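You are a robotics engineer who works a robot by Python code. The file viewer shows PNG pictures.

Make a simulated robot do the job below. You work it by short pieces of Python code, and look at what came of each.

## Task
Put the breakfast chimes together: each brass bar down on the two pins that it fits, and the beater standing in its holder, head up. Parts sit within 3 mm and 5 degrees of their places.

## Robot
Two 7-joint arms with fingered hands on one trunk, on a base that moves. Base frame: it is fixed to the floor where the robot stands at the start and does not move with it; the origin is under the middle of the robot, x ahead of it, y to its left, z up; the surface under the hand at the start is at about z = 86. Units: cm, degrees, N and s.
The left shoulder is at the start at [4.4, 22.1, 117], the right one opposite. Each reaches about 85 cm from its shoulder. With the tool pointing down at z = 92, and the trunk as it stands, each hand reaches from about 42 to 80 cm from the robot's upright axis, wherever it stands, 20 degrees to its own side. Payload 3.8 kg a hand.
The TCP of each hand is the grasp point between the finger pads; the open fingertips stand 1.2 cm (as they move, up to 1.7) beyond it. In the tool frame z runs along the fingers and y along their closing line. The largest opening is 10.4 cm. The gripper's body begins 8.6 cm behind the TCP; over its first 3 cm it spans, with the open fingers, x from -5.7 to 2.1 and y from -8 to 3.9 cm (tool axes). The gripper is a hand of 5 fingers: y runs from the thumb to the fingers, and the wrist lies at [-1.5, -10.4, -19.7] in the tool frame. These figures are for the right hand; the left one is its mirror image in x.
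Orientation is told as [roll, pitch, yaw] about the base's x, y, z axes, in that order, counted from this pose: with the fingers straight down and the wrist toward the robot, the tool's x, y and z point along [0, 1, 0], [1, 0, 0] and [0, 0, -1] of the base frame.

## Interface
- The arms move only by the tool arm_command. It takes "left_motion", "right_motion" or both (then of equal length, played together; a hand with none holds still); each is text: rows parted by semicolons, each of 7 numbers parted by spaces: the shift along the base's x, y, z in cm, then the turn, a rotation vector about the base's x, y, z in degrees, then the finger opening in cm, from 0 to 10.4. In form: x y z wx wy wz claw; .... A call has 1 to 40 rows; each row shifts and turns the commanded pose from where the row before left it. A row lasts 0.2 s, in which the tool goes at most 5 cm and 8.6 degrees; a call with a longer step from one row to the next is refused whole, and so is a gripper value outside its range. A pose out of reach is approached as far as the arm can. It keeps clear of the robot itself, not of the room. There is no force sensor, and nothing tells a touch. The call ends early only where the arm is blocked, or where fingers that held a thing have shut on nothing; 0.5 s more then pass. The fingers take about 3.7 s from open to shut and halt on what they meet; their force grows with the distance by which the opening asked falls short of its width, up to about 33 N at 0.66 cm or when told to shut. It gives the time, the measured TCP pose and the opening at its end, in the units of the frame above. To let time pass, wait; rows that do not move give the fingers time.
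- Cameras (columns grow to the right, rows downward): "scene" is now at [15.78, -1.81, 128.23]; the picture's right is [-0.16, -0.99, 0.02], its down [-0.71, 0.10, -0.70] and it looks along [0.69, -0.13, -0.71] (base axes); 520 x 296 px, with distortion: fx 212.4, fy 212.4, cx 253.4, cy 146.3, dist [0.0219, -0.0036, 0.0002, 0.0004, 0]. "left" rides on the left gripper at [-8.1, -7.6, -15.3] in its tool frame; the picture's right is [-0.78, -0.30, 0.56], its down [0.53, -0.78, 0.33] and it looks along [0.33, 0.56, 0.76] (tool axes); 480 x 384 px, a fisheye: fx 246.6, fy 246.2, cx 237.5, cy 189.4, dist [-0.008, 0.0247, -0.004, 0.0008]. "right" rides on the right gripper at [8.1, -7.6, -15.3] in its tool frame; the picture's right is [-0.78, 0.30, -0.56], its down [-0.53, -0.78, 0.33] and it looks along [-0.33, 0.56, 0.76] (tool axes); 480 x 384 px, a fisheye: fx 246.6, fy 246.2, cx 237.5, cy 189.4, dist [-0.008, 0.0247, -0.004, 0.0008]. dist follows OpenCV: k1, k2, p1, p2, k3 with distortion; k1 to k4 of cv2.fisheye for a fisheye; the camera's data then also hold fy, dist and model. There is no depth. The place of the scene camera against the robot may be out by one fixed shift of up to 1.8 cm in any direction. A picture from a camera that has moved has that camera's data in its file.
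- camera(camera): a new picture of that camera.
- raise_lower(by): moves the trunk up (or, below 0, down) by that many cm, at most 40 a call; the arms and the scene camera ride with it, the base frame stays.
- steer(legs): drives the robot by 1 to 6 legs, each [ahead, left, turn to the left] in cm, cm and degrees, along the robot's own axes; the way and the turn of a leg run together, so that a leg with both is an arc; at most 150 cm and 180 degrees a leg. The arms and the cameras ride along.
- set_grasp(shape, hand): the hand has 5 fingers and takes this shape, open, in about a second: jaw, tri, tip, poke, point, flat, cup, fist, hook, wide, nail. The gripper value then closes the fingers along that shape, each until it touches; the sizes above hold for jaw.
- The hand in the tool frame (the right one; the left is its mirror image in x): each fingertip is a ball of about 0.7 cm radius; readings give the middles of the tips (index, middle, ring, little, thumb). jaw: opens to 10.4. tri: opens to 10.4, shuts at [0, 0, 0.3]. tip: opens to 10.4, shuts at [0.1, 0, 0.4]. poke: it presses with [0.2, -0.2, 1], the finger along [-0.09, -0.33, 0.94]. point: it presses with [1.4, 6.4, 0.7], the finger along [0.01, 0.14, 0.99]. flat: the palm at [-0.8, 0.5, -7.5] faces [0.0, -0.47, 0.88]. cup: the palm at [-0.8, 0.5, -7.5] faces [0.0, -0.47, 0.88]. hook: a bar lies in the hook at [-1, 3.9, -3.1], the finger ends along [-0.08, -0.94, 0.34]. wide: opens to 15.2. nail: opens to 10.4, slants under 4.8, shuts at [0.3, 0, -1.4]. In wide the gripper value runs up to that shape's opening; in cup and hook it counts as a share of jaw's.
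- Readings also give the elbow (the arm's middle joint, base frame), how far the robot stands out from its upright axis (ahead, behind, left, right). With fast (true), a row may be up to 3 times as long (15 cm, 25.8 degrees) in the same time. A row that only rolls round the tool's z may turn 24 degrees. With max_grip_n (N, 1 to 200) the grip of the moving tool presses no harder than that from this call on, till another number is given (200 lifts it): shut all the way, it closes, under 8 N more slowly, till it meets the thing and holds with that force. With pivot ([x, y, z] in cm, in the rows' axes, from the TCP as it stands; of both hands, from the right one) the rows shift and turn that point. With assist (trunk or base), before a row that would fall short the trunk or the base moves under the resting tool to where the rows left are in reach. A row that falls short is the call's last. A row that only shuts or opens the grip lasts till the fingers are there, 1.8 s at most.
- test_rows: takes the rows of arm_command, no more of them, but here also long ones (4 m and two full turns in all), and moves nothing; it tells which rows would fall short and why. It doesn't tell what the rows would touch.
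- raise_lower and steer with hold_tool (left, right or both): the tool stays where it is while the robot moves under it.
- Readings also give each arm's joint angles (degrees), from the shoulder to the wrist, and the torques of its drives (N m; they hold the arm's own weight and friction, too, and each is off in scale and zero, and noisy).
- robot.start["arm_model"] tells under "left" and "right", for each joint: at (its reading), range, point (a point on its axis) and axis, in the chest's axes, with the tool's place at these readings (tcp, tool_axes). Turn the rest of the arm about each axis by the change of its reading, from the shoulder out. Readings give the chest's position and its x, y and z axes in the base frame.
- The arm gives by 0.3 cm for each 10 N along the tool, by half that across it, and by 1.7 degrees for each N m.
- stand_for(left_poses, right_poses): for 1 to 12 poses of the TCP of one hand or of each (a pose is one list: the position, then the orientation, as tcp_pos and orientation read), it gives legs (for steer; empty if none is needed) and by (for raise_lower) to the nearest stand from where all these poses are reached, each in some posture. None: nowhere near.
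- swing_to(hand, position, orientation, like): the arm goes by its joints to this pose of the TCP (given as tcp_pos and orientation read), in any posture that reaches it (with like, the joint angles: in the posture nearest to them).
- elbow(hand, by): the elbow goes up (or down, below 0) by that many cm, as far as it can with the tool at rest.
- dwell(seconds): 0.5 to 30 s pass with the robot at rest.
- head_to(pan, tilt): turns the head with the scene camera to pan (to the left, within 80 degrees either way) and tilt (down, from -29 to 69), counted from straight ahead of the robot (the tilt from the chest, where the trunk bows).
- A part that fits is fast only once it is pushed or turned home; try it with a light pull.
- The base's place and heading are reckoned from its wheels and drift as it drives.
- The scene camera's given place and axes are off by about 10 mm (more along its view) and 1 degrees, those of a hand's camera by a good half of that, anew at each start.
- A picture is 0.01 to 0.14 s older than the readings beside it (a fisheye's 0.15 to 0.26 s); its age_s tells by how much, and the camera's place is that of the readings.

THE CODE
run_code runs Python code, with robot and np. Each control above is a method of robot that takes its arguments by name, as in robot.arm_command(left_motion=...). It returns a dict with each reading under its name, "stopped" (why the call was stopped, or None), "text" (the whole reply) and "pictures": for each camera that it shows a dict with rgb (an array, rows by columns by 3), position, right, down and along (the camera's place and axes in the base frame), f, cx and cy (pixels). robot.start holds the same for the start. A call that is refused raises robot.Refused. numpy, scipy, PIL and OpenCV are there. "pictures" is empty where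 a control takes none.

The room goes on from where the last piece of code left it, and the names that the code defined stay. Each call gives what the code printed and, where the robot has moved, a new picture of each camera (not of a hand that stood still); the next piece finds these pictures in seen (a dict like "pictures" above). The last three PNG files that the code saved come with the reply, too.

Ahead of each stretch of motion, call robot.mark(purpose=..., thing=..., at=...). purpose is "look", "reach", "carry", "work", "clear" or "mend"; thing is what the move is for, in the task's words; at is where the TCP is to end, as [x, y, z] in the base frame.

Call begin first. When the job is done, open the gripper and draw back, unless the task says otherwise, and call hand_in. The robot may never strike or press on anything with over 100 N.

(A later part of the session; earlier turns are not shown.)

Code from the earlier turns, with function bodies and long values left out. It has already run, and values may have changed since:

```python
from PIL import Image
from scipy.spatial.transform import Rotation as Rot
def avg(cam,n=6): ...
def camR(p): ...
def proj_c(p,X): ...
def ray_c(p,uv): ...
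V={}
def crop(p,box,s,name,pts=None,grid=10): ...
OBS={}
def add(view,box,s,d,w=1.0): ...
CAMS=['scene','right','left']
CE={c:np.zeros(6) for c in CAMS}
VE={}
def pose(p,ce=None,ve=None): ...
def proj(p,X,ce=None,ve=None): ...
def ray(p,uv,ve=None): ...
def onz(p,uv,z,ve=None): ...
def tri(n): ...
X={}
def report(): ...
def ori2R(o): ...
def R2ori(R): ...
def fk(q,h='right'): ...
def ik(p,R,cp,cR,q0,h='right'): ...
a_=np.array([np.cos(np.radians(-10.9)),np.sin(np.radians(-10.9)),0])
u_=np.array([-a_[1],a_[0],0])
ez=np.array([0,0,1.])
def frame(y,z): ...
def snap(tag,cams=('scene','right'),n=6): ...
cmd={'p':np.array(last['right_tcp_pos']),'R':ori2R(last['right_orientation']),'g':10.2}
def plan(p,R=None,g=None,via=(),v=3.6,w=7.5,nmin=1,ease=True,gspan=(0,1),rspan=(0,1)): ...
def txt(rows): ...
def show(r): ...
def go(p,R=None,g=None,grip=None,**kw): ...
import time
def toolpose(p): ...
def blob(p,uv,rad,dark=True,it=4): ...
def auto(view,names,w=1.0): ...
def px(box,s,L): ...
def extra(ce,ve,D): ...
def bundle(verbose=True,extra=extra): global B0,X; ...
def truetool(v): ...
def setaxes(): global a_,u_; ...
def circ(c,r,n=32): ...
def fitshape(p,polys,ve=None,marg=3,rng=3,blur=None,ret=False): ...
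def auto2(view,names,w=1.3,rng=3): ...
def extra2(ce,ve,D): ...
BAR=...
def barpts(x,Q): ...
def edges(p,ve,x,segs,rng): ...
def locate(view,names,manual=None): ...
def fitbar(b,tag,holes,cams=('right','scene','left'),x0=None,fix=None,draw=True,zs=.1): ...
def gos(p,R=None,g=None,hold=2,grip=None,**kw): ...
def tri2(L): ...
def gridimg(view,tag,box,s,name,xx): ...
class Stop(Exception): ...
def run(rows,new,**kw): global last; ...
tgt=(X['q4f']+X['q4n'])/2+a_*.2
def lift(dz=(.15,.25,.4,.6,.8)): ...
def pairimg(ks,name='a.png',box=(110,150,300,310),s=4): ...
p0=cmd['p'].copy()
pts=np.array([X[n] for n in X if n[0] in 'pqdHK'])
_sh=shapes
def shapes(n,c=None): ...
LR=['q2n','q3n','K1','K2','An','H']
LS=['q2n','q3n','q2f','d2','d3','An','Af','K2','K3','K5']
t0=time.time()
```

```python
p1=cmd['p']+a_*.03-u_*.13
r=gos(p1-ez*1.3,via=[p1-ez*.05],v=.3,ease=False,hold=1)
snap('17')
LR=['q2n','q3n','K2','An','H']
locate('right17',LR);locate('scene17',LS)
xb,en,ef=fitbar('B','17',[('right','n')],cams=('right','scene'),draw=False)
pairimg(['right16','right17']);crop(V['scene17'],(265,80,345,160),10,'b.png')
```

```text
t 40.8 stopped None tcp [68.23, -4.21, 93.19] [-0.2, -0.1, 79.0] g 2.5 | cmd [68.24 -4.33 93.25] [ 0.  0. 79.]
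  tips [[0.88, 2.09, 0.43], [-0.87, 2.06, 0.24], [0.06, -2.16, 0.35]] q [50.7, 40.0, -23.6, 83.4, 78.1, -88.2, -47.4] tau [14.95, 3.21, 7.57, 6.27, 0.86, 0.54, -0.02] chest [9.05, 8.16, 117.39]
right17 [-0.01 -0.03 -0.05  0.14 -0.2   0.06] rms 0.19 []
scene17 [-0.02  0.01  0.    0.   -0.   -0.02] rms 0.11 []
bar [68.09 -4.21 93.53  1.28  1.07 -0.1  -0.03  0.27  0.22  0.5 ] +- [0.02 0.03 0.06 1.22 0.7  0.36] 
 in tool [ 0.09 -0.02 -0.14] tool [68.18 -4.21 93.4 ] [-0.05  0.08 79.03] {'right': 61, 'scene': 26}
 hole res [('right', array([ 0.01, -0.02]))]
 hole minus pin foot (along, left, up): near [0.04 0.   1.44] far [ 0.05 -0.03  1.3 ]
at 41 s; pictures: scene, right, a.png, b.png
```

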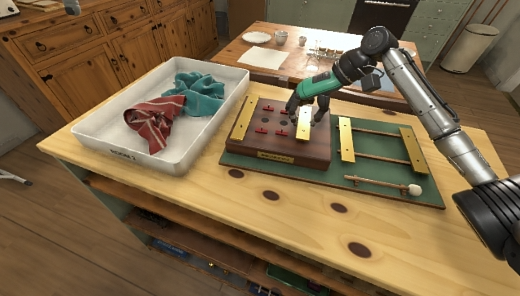

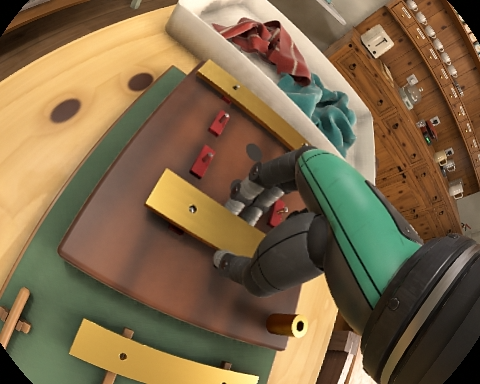

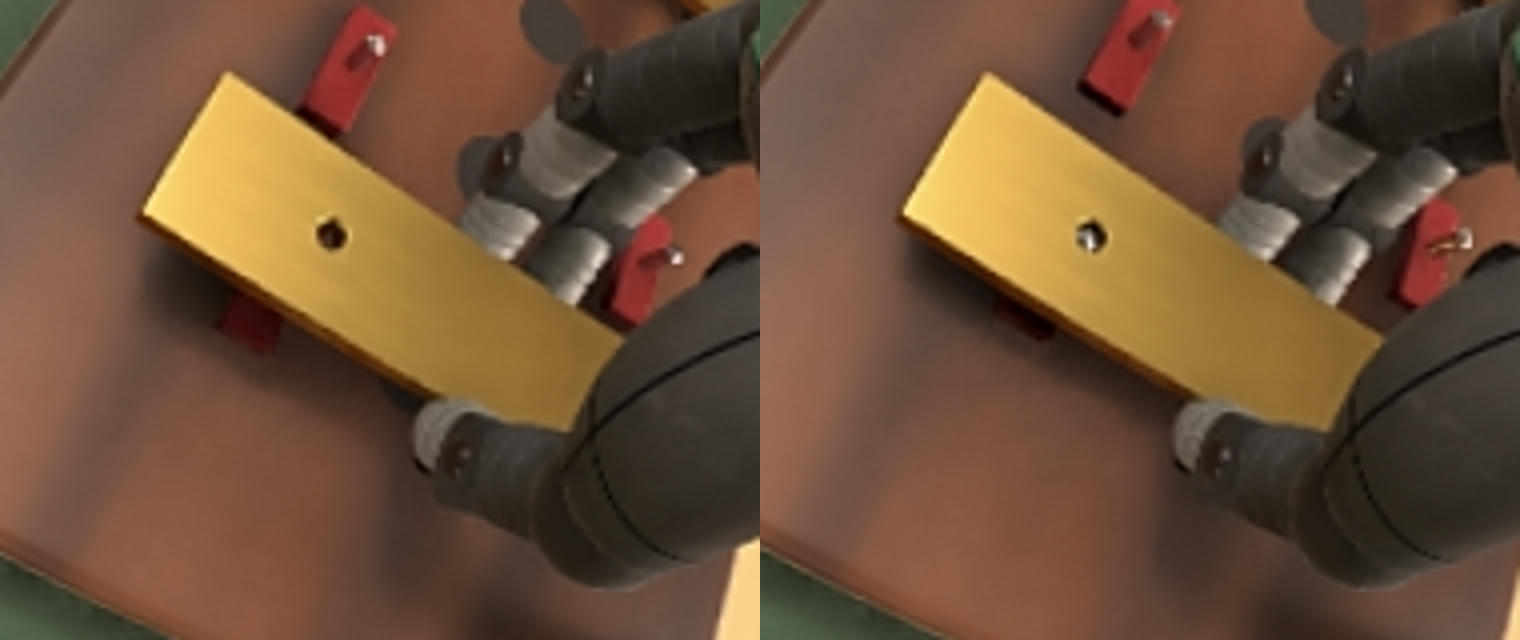

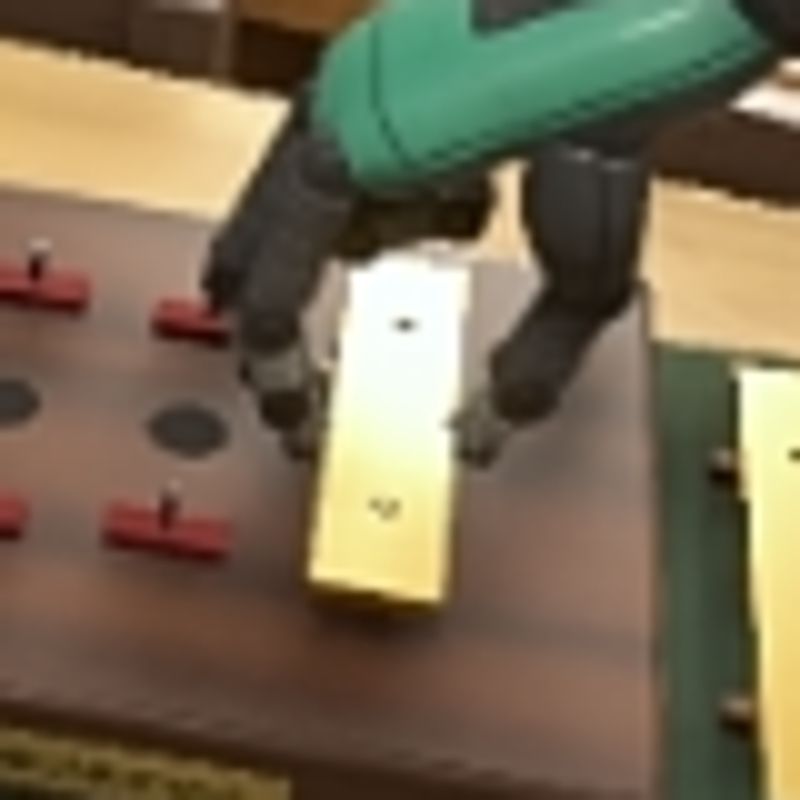

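```python
r=gos(np.r_[cmd['p'][:2],92.72],v=.3,ease=False,hold=1)
robot.mark(purpose='clear',thing='shortest brass bar',at=(cmd['p']+[0,0,3]).round(1).tolist())
r=run(np.array([[0,0,0,0,0,0,4.5]]),{'g':4.5})
cA=(X['Af']+X['An'])/2
robot.mark(purpose='reach',thing='second-longest brass bar',at=(np.r_[cA[:2],88.5]-u_*2.6).round(1).tolist())
p0=cmd['p'].copy();hv=np.r_[cA[:2],93.0]-u_*2.7
r=gos(hv,g=9.0,via=[p0+ez*3,np.r_[hv[:2],95.5]],v=2.6,gspan=(0,.6),hold=2)
snap('18')
locate('right18',['q2n','q3n','d3','K2','K3','An']);locate('scene18',['q2n','q3n','q2f','q3f','d2','d3','An','K2','K3','K5'])
Rt,tt=truetool('right18');print(tt,'bar in tool',Rt.T@(cA-tt))
crop(V['right18'],(100,60,340,340),4,'a.png')
gridimg('scene18','18',(290,80,380,165),12,'',-.9).save('b.png')
```

```text
t 41.7 stopped None tcp [68.16, -4.27, 92.89] [-0.2, -0.1, 78.9] g 2.5 | cmd [68.24 -4.33 92.72] [ 0.  0. 79.]
  tips [[0.88, 2.09, 0.43], [-0.87, 2.06, 0.24], [0.06, -2.16, 0.35]] q [50.4, 39.9, -23.7, 83.1, 77.9, -87.7, -47.8] tau [14.48, 2.7, 6.64, 4.96, 0.45, 0.59, -0.14] chest [9.01, 8.16, 117.4]
t 43.2 stopped None tcp [68.18, -4.25, 92.89] [-0.2, -0.2, 78.9] g 4.97 | cmd [68.24 -4.33 92.72] [ 0.  0. 79.]
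  tips [[0.83, 3.37, 0.44], [-0.91, 3.04, 0.29], [0.07, -3.12, 0.23]] q [50.4, 39.9, -23.7, 83.0, 77.9, -87.7, -47.9] tau [13.03, 3.0, 5.29, 4.81, 0.41, 0.29, -0.01] chest [8.98, 8.16, 117.4]
t 45.9 stopped None tcp [67.04, -18.9, 93.11] [0.0, 0.0, 79.1] g 9.05 | cmd [ 67.08 -19.17  93.  ] [ 0.  0. 79.]
  tips [[0.92, 5.22, 0.45], [-0.89, 5.24, 0.38], [0.02, -5.29, 0.34]] q [43.3, 53.5, -14.0, 77.8, 88.4, -92.6, -62.6] tau [12.39, 5.43, 6.86, 4.78, 0.75, 0.31, -0.04] chest [9.01, 8.15, 117.42]
right18 [-0.01 -0.01  0.02  0.   -0.02  0.04] rms 0.06 []
scene18 [-0.01  0.01 -0.03 -0.01  0.01 -0.01] rms 0.12 []
[ 67.05 -18.89  93.15] bar in tool [-0.11  2.44  4.53]
at 46 s; pictures: scene, right, a.png, b.png
```

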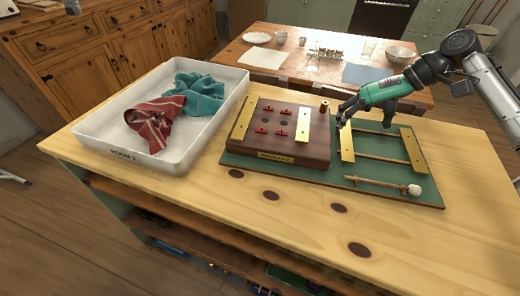

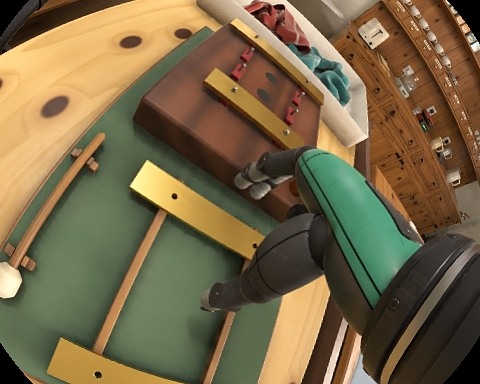

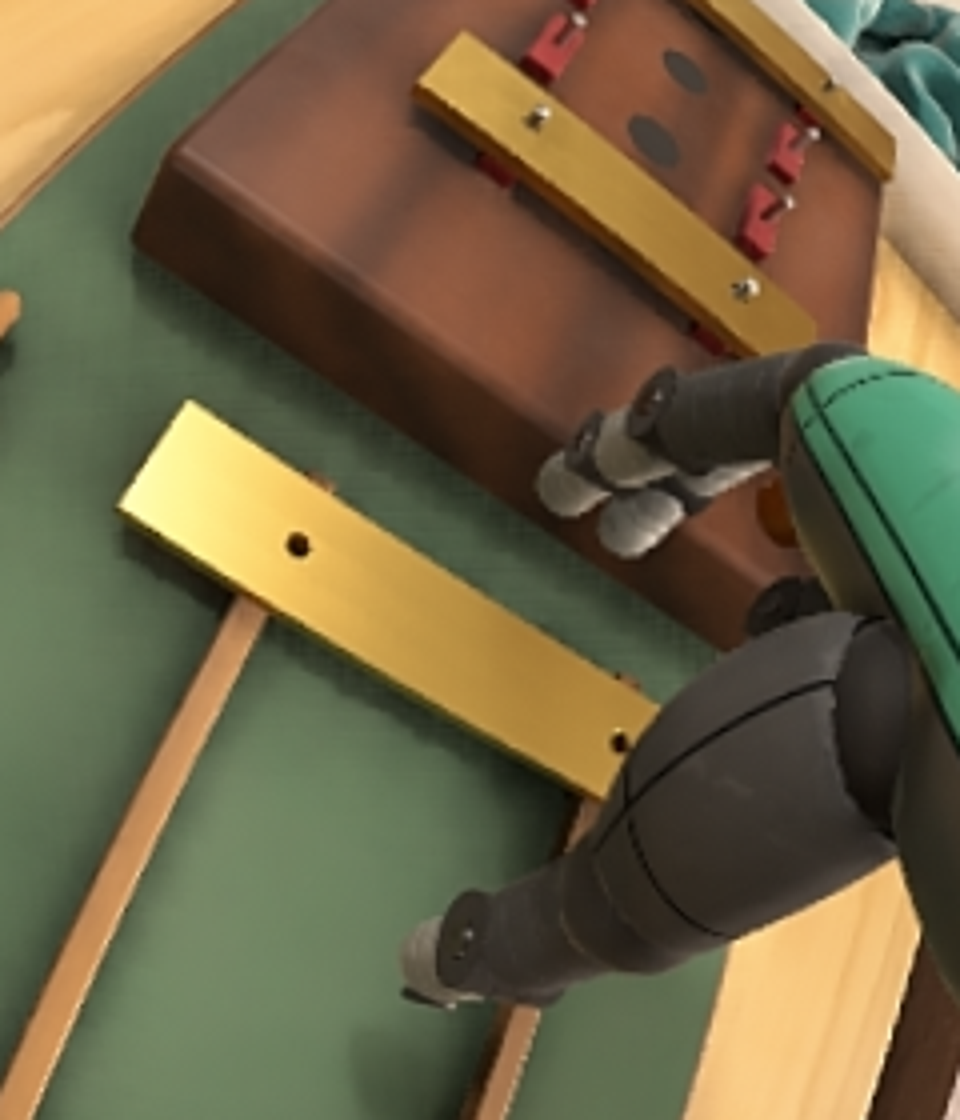

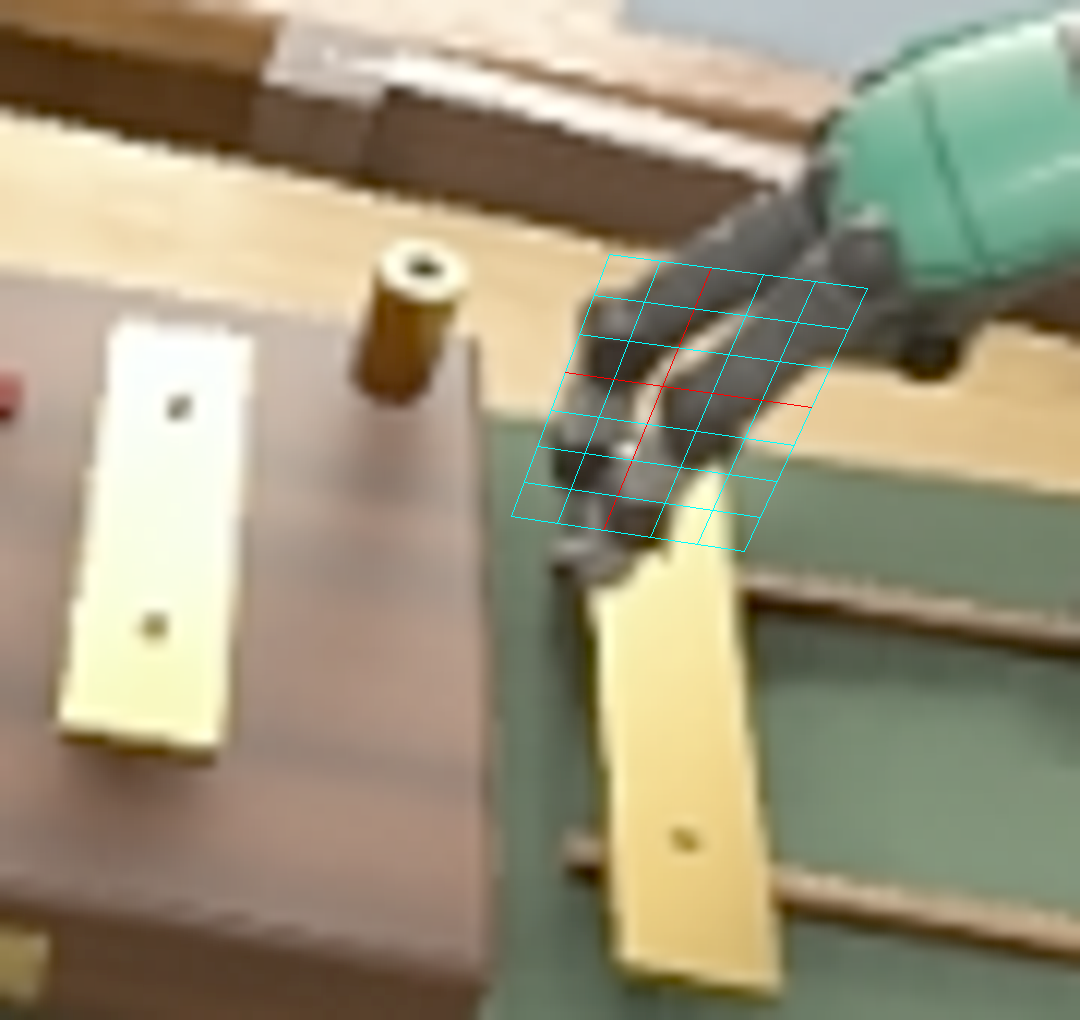

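```python
r=go(np.r_[cmd['p'][:2],88.48]-u_*.08+a_*.15,nmin=6)
r=run(np.array([[0,0,0,0,0,0,g] for g in (7.4,)]),{'g':7.4})
snap('19')
locate('right19',['K2','K3','Dn']);
Rt,tt=truetool('right19');print(tt,'bar in tool',Rt.T@(cA-tt))
crop(V['right19'],(100,60,340,340),4,'a.png',proj(V['right19'],[X['An'],X['Af']],None,VE['right19']))
crop(V['scene19'],(300,80,410,180),9,'b.png',proj(V['scene19'],[X['An'],X['Af']]))
```

```text
t 47.5 stopped None tcp [67.05, -19.12, 88.51] [0.0, 0.0, 79.1] g 9.05 | cmd [ 67.21 -19.27  88.48] [ 0.  0. 79.]
  tips [[0.92, 5.22, 0.45], [-0.89, 5.24, 0.38], [0.02, -5.29, 0.34]] q [39.1, 52.3, -14.1, 75.7, 87.3, -88.6, -66.7] tau [11.73, 5.8, 7.06, 5.02, 0.77, 0.28, -0.05] chest [9.01, 8.15, 117.42]
t 49.1 stopped None tcp [66.95, -19.12, 88.52] [0.0, 0.0, 79.1] g 7.55 | cmd [ 67.21 -19.27  88.48] [ 0.  0. 79.]
  tips [[0.83, 4.5, 0.41], [-0.9, 4.46, 0.4], [-0.03, -4.48, 0.28]] q [39.2, 52.2, -14.1, 75.7, 87.3, -88.6, -66.7] tau [11.58, 6.27, 6.94, 5.21, 0.8, 0.24, -0.02] chest [9.01, 8.15, 117.42]
code19:34: RuntimeWarning: Mean of empty slice.
  base=[np.ones(len(xs)),xs-xs.mean(),ys-ys.mean()]
code19:39: RuntimeWarning: invalid value encountered in scalar divide
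  return c/len(xs)
right19 [ 0.02 -0.05 -0.44  0.28  0.11 -0.15] rms 0.29 []
[ 67.3  -19.21  88.88] bar in tool [0.18 2.7  0.25]
at 49 s; pictures: scene, right, a.png, b.png
```

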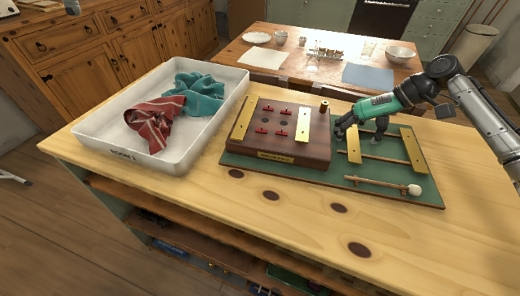

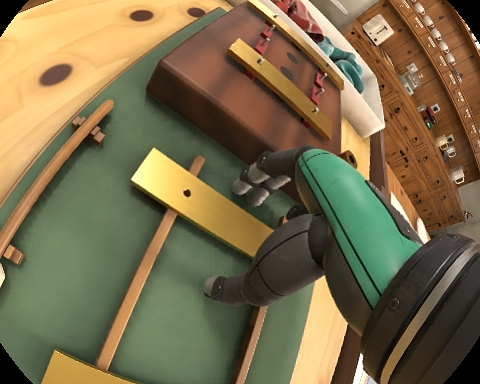

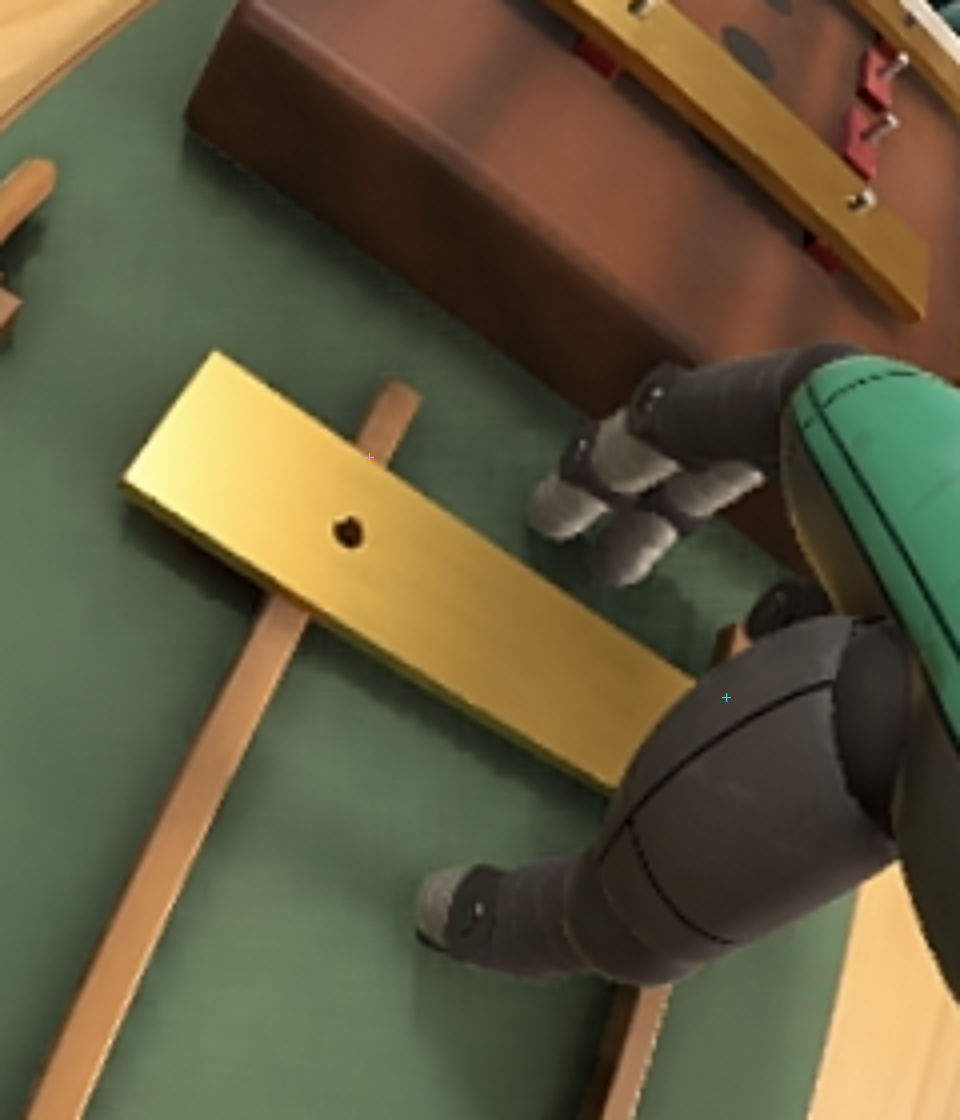

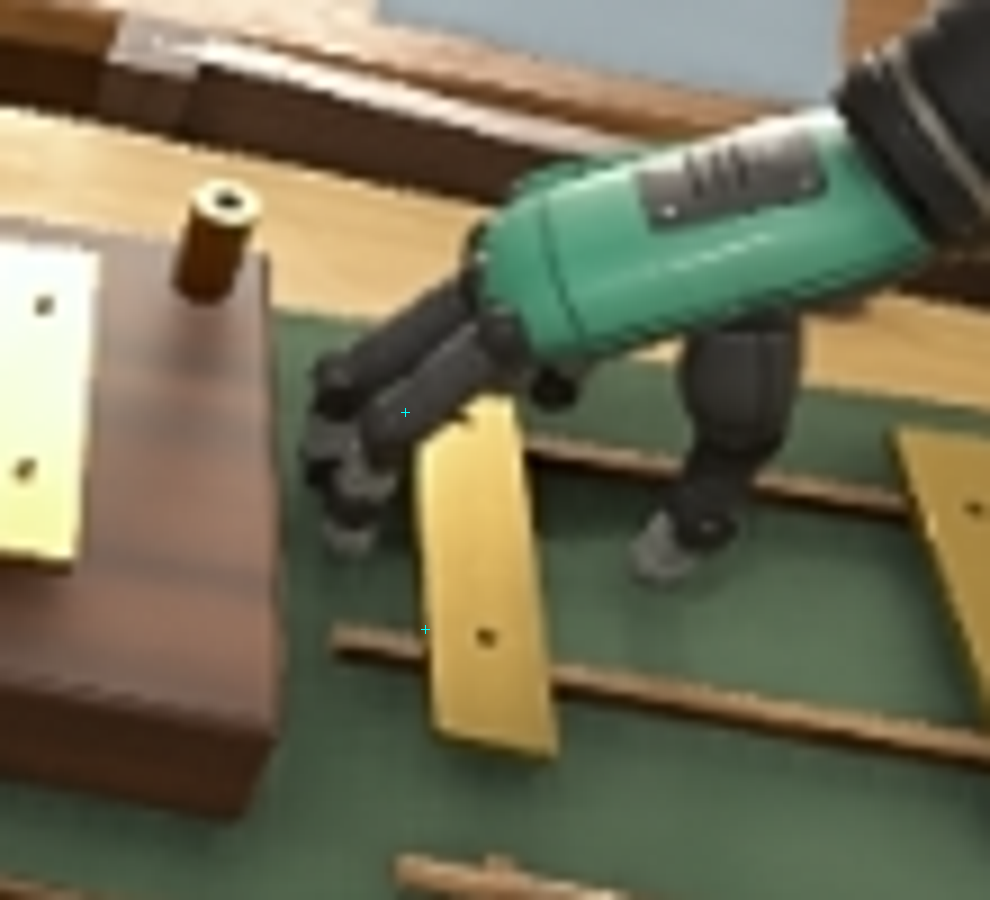

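```python
for k in [k for k in OBS if k[0]=='right19']: OBS.pop(k)
locate('right19',['K2','K3','q3f','d3'])
def lying(b,v,guess):
    p=V[v];ve=VE[v];Rt,tt=truetool(v);hn=onz(p,blob(p,guess,7),88.63,ve)[0];return hn+a_*BAR[b]['h'],Rt,tt
cA2,Rt,tt=lying('A','right19',(186.5,192.5));print(tt,Rt.T@(cA2-tt))
d=(cA2-tt)*[1,1,0]+u_*.1
rows=np.array([[*(d*k),0,0,0,g] for k,g in zip((0,0,0,.15,.25,.3,.2,.1),np.linspace(6.95,3.9,8))])
r=run(rows,{'p':cmd['p']+d,'g':3.9})
snap('20');locate('right20',['K2','K3','q3f','d3'])
cA3,Rt,tt=lying('A','right20',proj(V['right20'],cA2-a_*BAR['A']['h'])[0]);o=Rt.T@(cA3-tt);print(tt,o)
assert abs(o[1])<.45 and abs(o[0])<.35 and abs(r['right_fingertips'][0][1]-r['right_fingertips'][1][1])<.4
r=run(np.array([[0,0,0,0,0,0,1.8],[0,0,0,0,0,0,1.8]]),{'g':1.8},max_grip_n=25)
tgt=(X['q2f']+X['q2n'])/2+a_*.25
robot.mark(purpose='carry',thing='second-longest brass bar',at=[round(tgt[0],1),round(tgt[1],1),92.8])
snap('21');r=lift();snap('22');pairimg(['right21','right22'])
```

```text
right19 [-0.01 -0.04  0.01 -0.06  0.04  0.04] rms 0.19 []
[ 67.05 -19.11  88.55] [-0.08  0.89 -0.08]
t 51.4 stopped None tcp [67.44, -18.21, 88.47] [0.0, 0.0, 79.1] g 3.91 | cmd [ 67.47 -18.32  88.48] [ 0.  0. 79.]
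  tips [[0.87, 2.51, 0.38], [-0.87, 2.61, 0.35], [0.05, -2.46, 0.26]] q [40.2, 51.1, -15.0, 75.6, 86.4, -88.3, -65.9] tau [11.64, 5.96, 7.09, 5.64, 0.98, 0.3, -0.06] chest [9.01, 8.15, 117.42]
right20 [-0.04 -0.06  0.03 -0.07  0.12  0.03] rms 0.31 [('q3f', array([-0.2,  0.8]))]
[ 67.39 -18.19  88.53] [ 0.08 -0.08 -0.1 ]
t 52.7 stopped None tcp [67.48, -18.19, 88.45] [0.0, 0.0, 79.1] g 2.69 | cmd [ 67.47 -18.32  88.48] [ 0.  0. 79.]
  tips [[0.95, 2.06, 0.42], [-0.83, 2.06, 0.24], [0.0, -1.92, 0.17]] q [40.2, 51.1, -15.0, 75.5, 86.4, -88.3, -65.9] tau [13.1, 5.74, 7.22, 5.28, 0.77, 0.25, -0.08] chest [9.02, 8.16, 117.42]
t 54.2 stopped None tcp [67.61, -18.19, 90.68] [0.0, 0.0, 79.1] g 2.65 | cmd [ 67.47 -18.32  90.68] [ 0.  0. 79.]
  tips [[0.95, 2.06, 0.42], [-0.83, 2.06, 0.24], [0.0, -1.92, 0.17]] q [42.4, 51.6, -14.9, 76.2, 86.7, -90.5, -64.1] tau [13.56, 5.57, 7.77, 5.59, 1.07, 0.35, -0.01] chest [9.04, 8.15, 117.42]
at 54 s; pictures: scene, right, a.png
```

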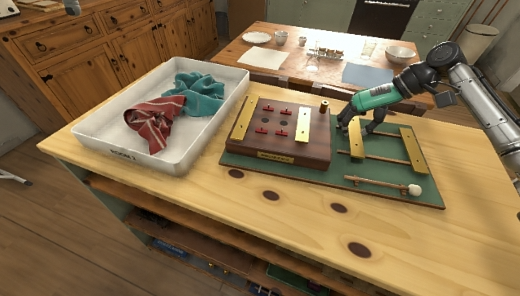

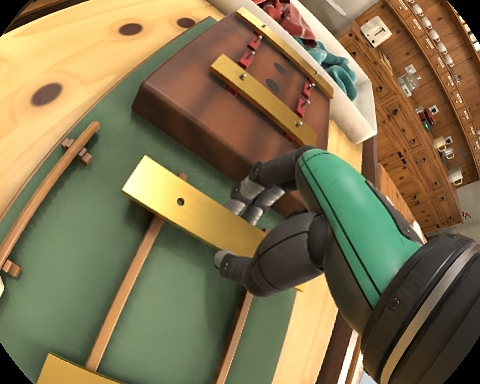

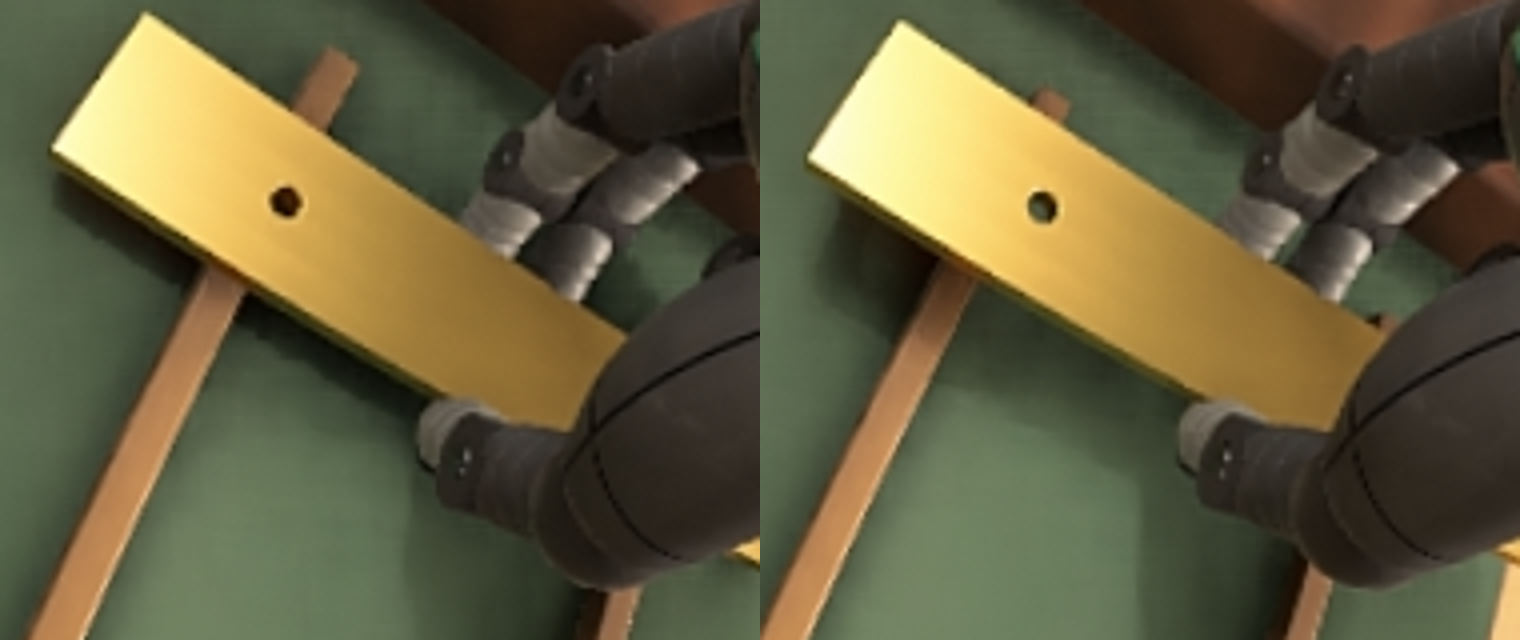

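```python
p0=cmd['p'].copy()
rows,new=plan(np.r_[tgt[:2],94.55]-u_*.05,via=[np.r_[p0[:2],97.2],np.r_[p0[:2],97.2]+u_*9,np.r_[tgt[:2],97.0]-u_*5],v=2.4)
print(np.c_[(np.cumsum(rows[:,:3],0))@np.array([a_,u_]).T,p0[2]+np.cumsum(rows[:,2])].T)
r=run(np.r_[rows,[[0,0,0,0,0,0,1.8]]*2],new)
snap('23',CAMS)
LS=['q3n','d3','H','K2','K3','K5']
locate('right23',['q3n','q3f','d3','K2']);locate('scene23',LS)
BAR['A']['off']=np.array([.1,0,-.05])
xb,en,ef=fitbar('A','23',[('right','n'),('scene','n'),('scene','f')],cams=('right','scene'))
```

```text
[[ 0.    0.   -0.   -0.    0.   -0.   -0.05 -0.21 -0.48 -0.85 -1.27 -1.61 -1.86 -1.99 -2.01 -2.02 -2.02]
 [ 0.    0.    0.07  0.57  2.13  4.21  6.45  8.75 11.07 13.35 15.55 17.63 19.54 21.19 22.54 23.59 24.31]
 [91.49 92.66 94.13 95.78 96.88 97.2  97.2  97.18 97.15 97.12 97.05 96.87 96.54 96.02 95.42 94.91 94.55]]
t 58.1 stopped None tcp [70.45, 6.06, 94.6] [0.0, 0.0, 79.1] g 2.57 | cmd [70.33  5.91 94.55] [ 0.  0. 79.]
  tips [[0.76, 2.12, 0.36], [-0.91, 2.09, 0.43], [0.1, -1.98, 0.18]] q [61.1, 26.8, -31.6, 74.3, 70.7, -86.1, -41.8] tau [17.6, 0.61, 7.03, 7.14, 0.78, 0.63, -0.02] chest [9.05, 8.15, 117.42]
right23 [ 0.03 -0.08 -0.08 -0.04  0.01  0.04] rms 2.07 [('K2', array([-4.7,  3.4]))]
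scene23 [ 0.   -0.   -0.02 -0.01  0.01 -0.01] rms 0.10 []
bar [70.2   6.08 94.79  1.3   0.38 -2.38 -0.    0.23  0.09  0.5 ] +- [0.02 0.02 0.05 1.16 0.42 0.23] 
 in tool [ 0.09  0.08 -0.11] tool [70.28  5.99 94.68] [ 0.1   0.21 79.19] {'right': 61, 'scene': 25}
 hole res [('right', array([-0.04,  0.06])), ('scene', array([0.24, 0.04])), ('scene', array([ 0.03, -0.03]))]
 hole minus pin foot (along, left, up): near [0.08 0.31 2.65] far [ 0.1  -0.12  2.59]
at 58 s; pictures: scene, right, a.png, b.png
```

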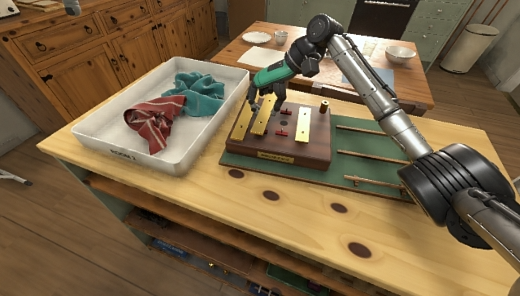

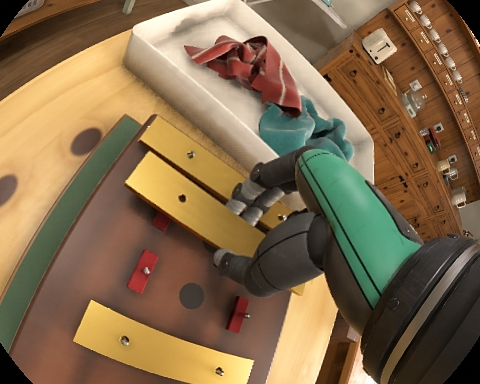

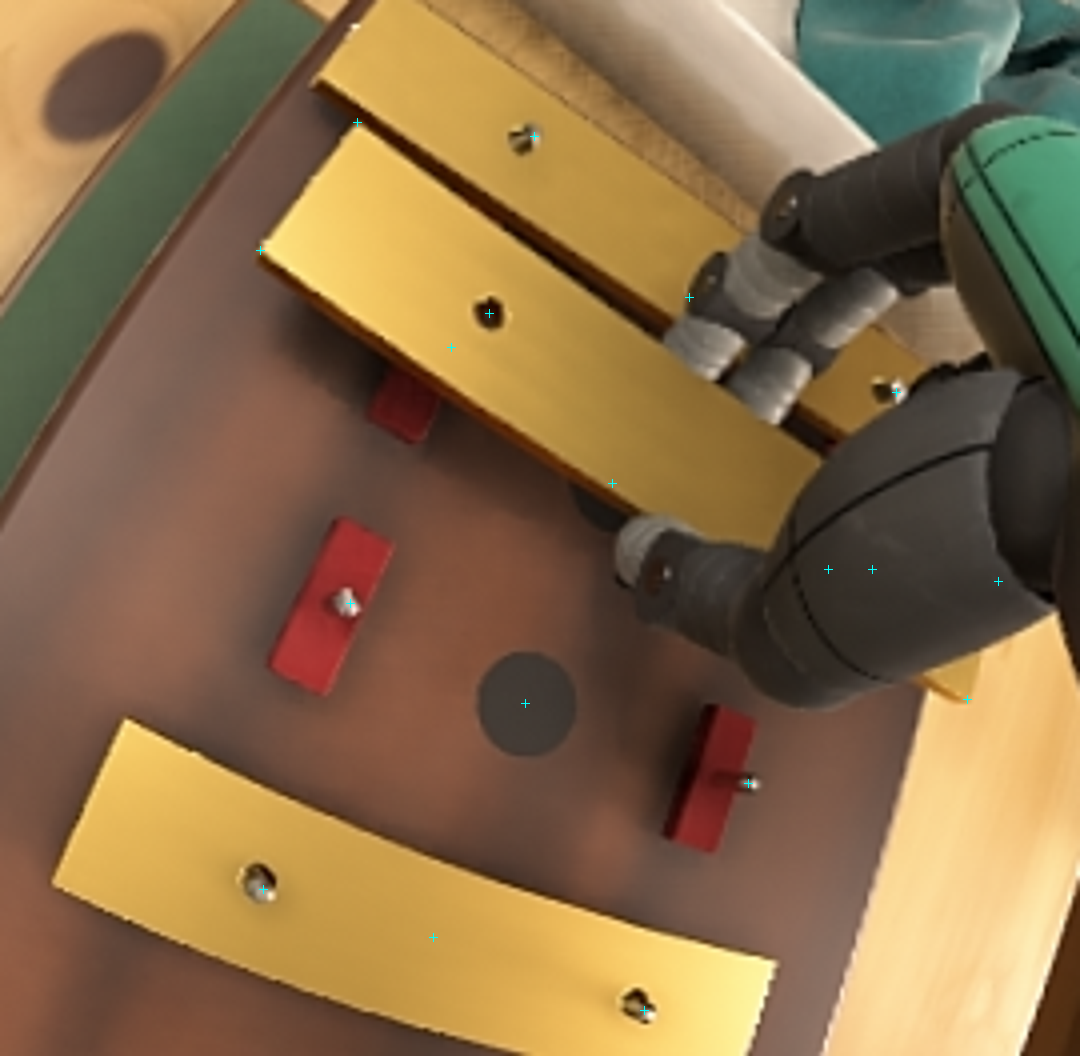

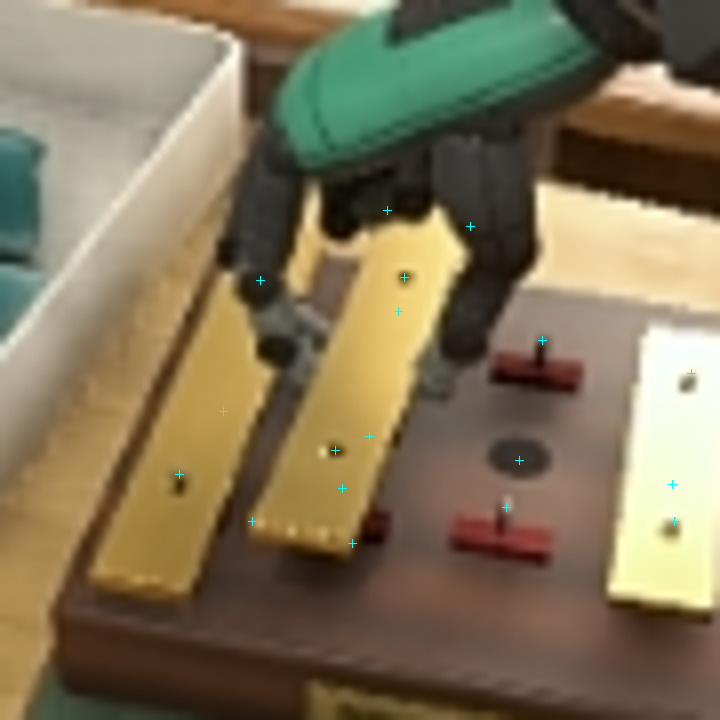

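```python
_sh2=shapes
def shapes(n,c=None):
    if n[0]=='p':
        c=X[n];b=np.r_[c[:2],92.77]
        return [circ(b,.3),np.r_[circ(b,.2),circ(c-[0,0,.1],.2)],np.r_[circ(c-[0,0,.15],.2),circ(c+[0,0,.15],.08)]]
    return _sh2(n,c)
LR=['q3n','q3f','d3','p1n','p4n','p4f']
locate('right23',LR)
xb,en,ef=fitbar('A','23',[('right','n'),('scene','n'),('scene','f')],cams=('right','scene'),draw=False)
def correct(b,en,ef,up,bias=(0,0)):
    e=(en+ef)/2;dy=-np.degrees((ef[1]-en[1])/(2*BAR[b]['h']))
    return cmd['p']-a_*(e[0]-bias[0])-u_*(e[1]-bias[1])+ez*(up-e[2]),Rot.from_euler('z',dy,degrees=True).as_matrix()@cmd['R']
p1,R1=correct('A',en,ef,2.15)
r=gos(p1,R1,nmin=3)
snap('24');locate('right24',LR);locate('scene24',LS)
xb,en,ef=fitbar('A','24',[('right','n'),('scene','n'),('scene','f')],cams=('right','scene'))
```

```text
right23 [-0.02  0.06  0.14 -0.1   0.07  0.15] rms 0.40 [('p1n', array([0.2, 0.7])), ('p4f', array([-0.9, -0.1]))]
bar [70.25  6.06 94.71  1.13  0.34 -2.6  -0.01  0.22  0.14  0.5 ] +- [0.02 0.02 0.05 1.14 0.46 0.25] 
 in tool [ 0.1   0.06 -0.15] tool [70.33  5.98 94.56] [ 0.1   0.11 78.94] {'right': 61, 'scene': 25}
 hole res [('right', array([-0.07,  0.06])), ('scene', array([ 0.17, -0.06])), ('scene', array([-0.09, -0.14]))]
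 hole minus pin foot (along, left, up): near [0.13 0.31 2.58] far [ 0.15 -0.15  2.52]
t 59.3 stopped None tcp [70.22, 6.09, 94.25] [0.1, 0.2, 81.8] g 2.45 | cmd [70.17  5.86 94.15] [ 0.    0.   81.69]
  tips [[0.76, 2.12, 0.36], [-0.82, 2.06, 0.36], [-0.06, -2.0, 0.18]] q [61.3, 26.5, -31.7, 73.1, 71.8, -87.0, -44.8] tau [17.4, 1.03, 7.09, 7.4, 0.88, 0.5, 0.05] chest [9.05, 8.16, 117.42]
right24 [-0.03  0.09  0.06 -0.01  0.12  0.11] rms 0.47 [('q3f', array([ 0.7, -0.3])), ('p1n', array([0.1, 1. ])), ('p4f', array([-0.8, -0.1]))]
scene24 [ 0.    0.   -0.01 -0.    0.01 -0.  ] rms 0.10 []
bar [70.21  6.01 94.27  1.19  0.6   3.54 -0.    0.22  0.2   0.5 ] +- [0.02 0.02 0.04 1.19 0.39 0.21] 
 in tool [ 0.01  0.02 -0.14] tool [70.21  5.99 94.13] [ 0.11  0.06 81.63] {'right': 61, 'scene': 26}
 hole res [('right', array([-0.07,  0.14])), ('scene', array([-0.05, -0.1 ])), ('scene', array([0.02, 0.02]))]
 hole minus pin foot (along, left, up): near [ 0.11 -0.27  2.15] far [0.12 0.32 2.05]
at 59 s; pictures: scene, right, a.png, b.png
```

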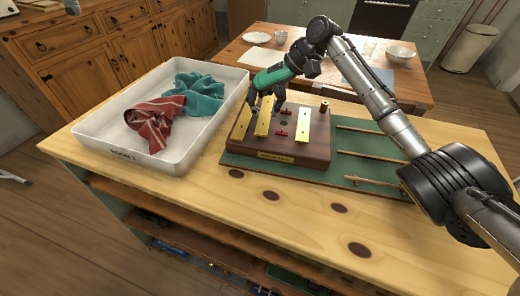

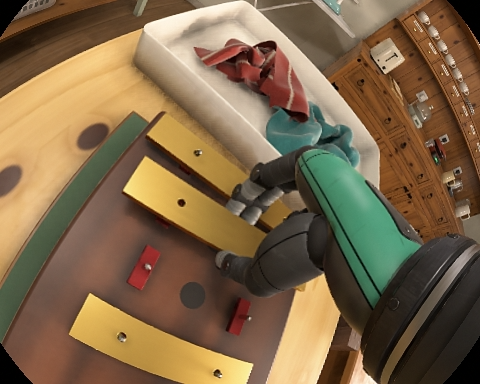

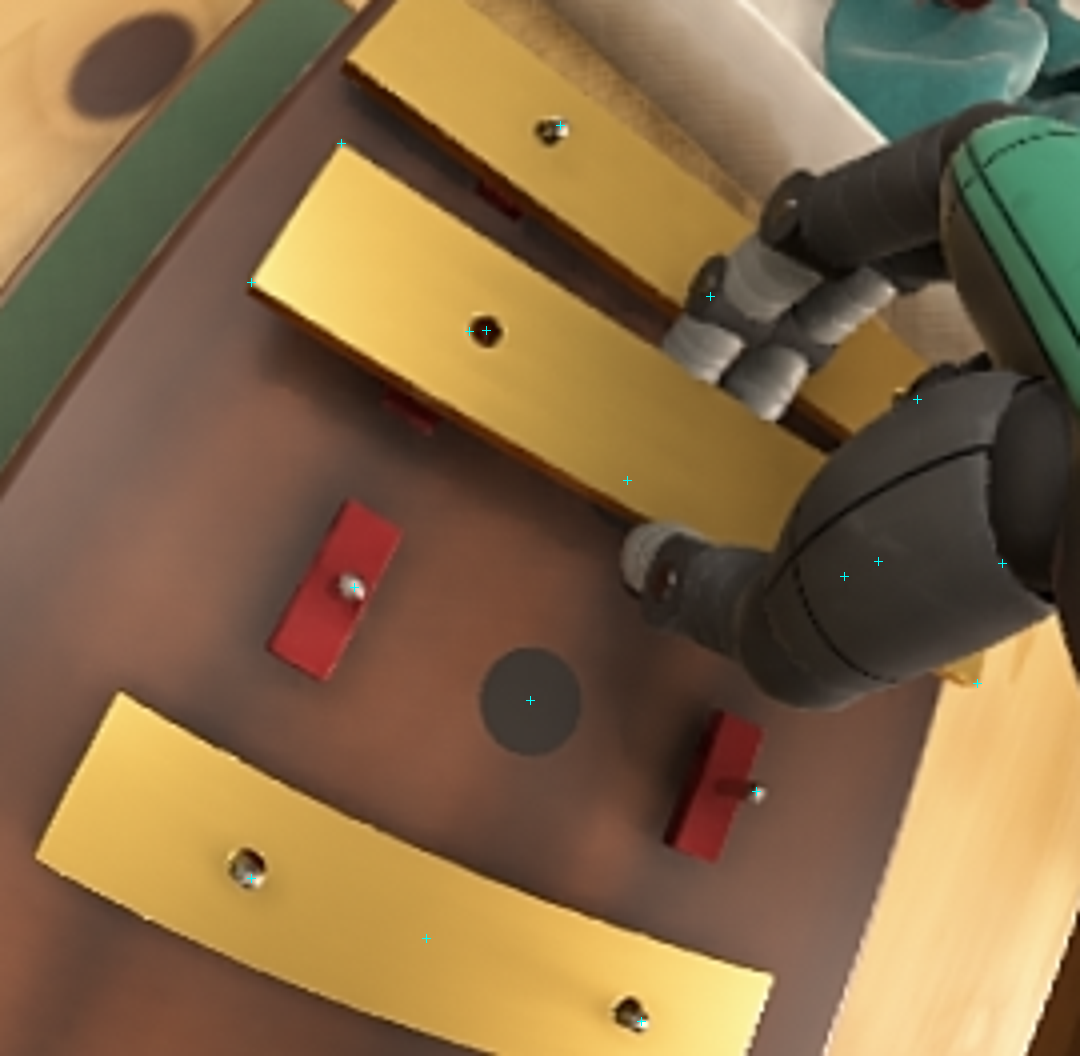

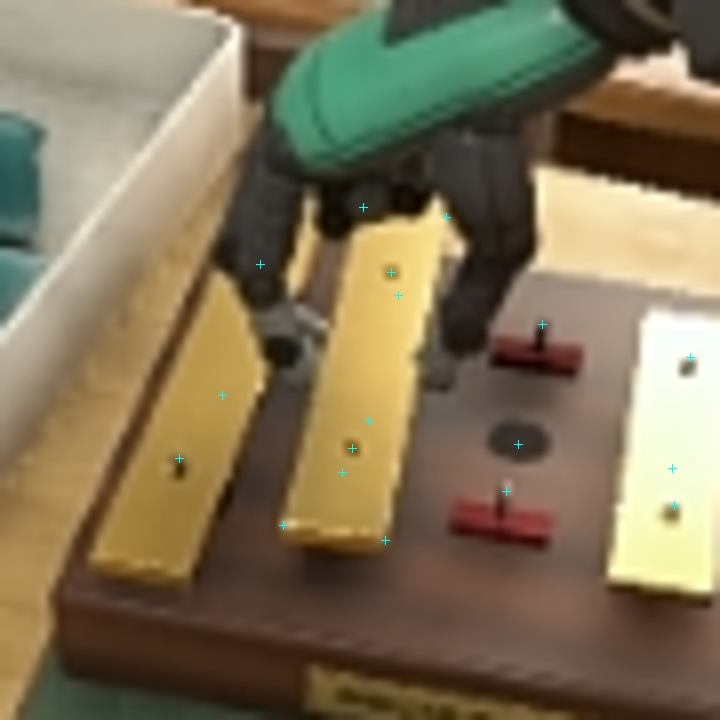

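```python
p1,R1=correct('A',en,ef,2.1,bias=(.03,0))
r=gos(p1,R1,nmin=4)
LR=['q3n','q3f','d3','p4n']
snap('25');locate('right25',LR);locate('scene25',LS)
xb,en,ef=fitbar('A','25',[('right','n'),('scene','n'),('scene','f')],cams=('right','scene'));print(BAR['A'])
```

```text
t 60.6 stopped None tcp [70.06, 5.97, 94.11] [-0.1, 0.1, 78.4] g 2.45 | cmd [70.09  5.85 94.15] [ 0.    0.   78.25]
  tips [[0.76, 2.12, 0.36], [-0.82, 2.06, 0.36], [-0.05, -2.06, 0.15]] q [59.9, 27.3, -31.4, 75.9, 70.3, -85.6, -40.7] tau [17.76, 0.81, 7.04, 6.81, 0.87, 0.54, -0.04] chest [9.05, 8.16, 117.42]
right25 [-0.03  0.01  0.12 -0.07 -0.04 -0.02] rms 0.23 []
scene25 [ 0.    0.01 -0.01  0.    0.01 -0.01] rms 0.10 []
bar [69.94  6.01 94.36  0.88  0.71 -0.27 -0.02  0.23  0.14  0.5 ] +- [0.02 0.02 0.05 1.15 0.42 0.22] 
 in tool [ 0.05  0.01 -0.18] tool [69.98  5.99 94.18] [ 0.07  0.14 78.26] {'right': 61, 'scene': 26}
 hole res [('right', array([-0.01,  0.  ])), ('scene', array([0.25, 0.09])), ('scene', array([-0.01, -0.01]))]
 hole minus pin foot (along, left, up): near [-0.17  0.    2.26] far [-0.14 -0.06  2.13]
{'h': np.float64(4.901701484390563), 'L': np.float64(8.847649035935055), 'off': array([ 0.05,  0.01, -0.18]), 'yaw': np.float64(0.0119536663618654)}
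at 61 s; pictures: scene, right, a.png, b.png
```

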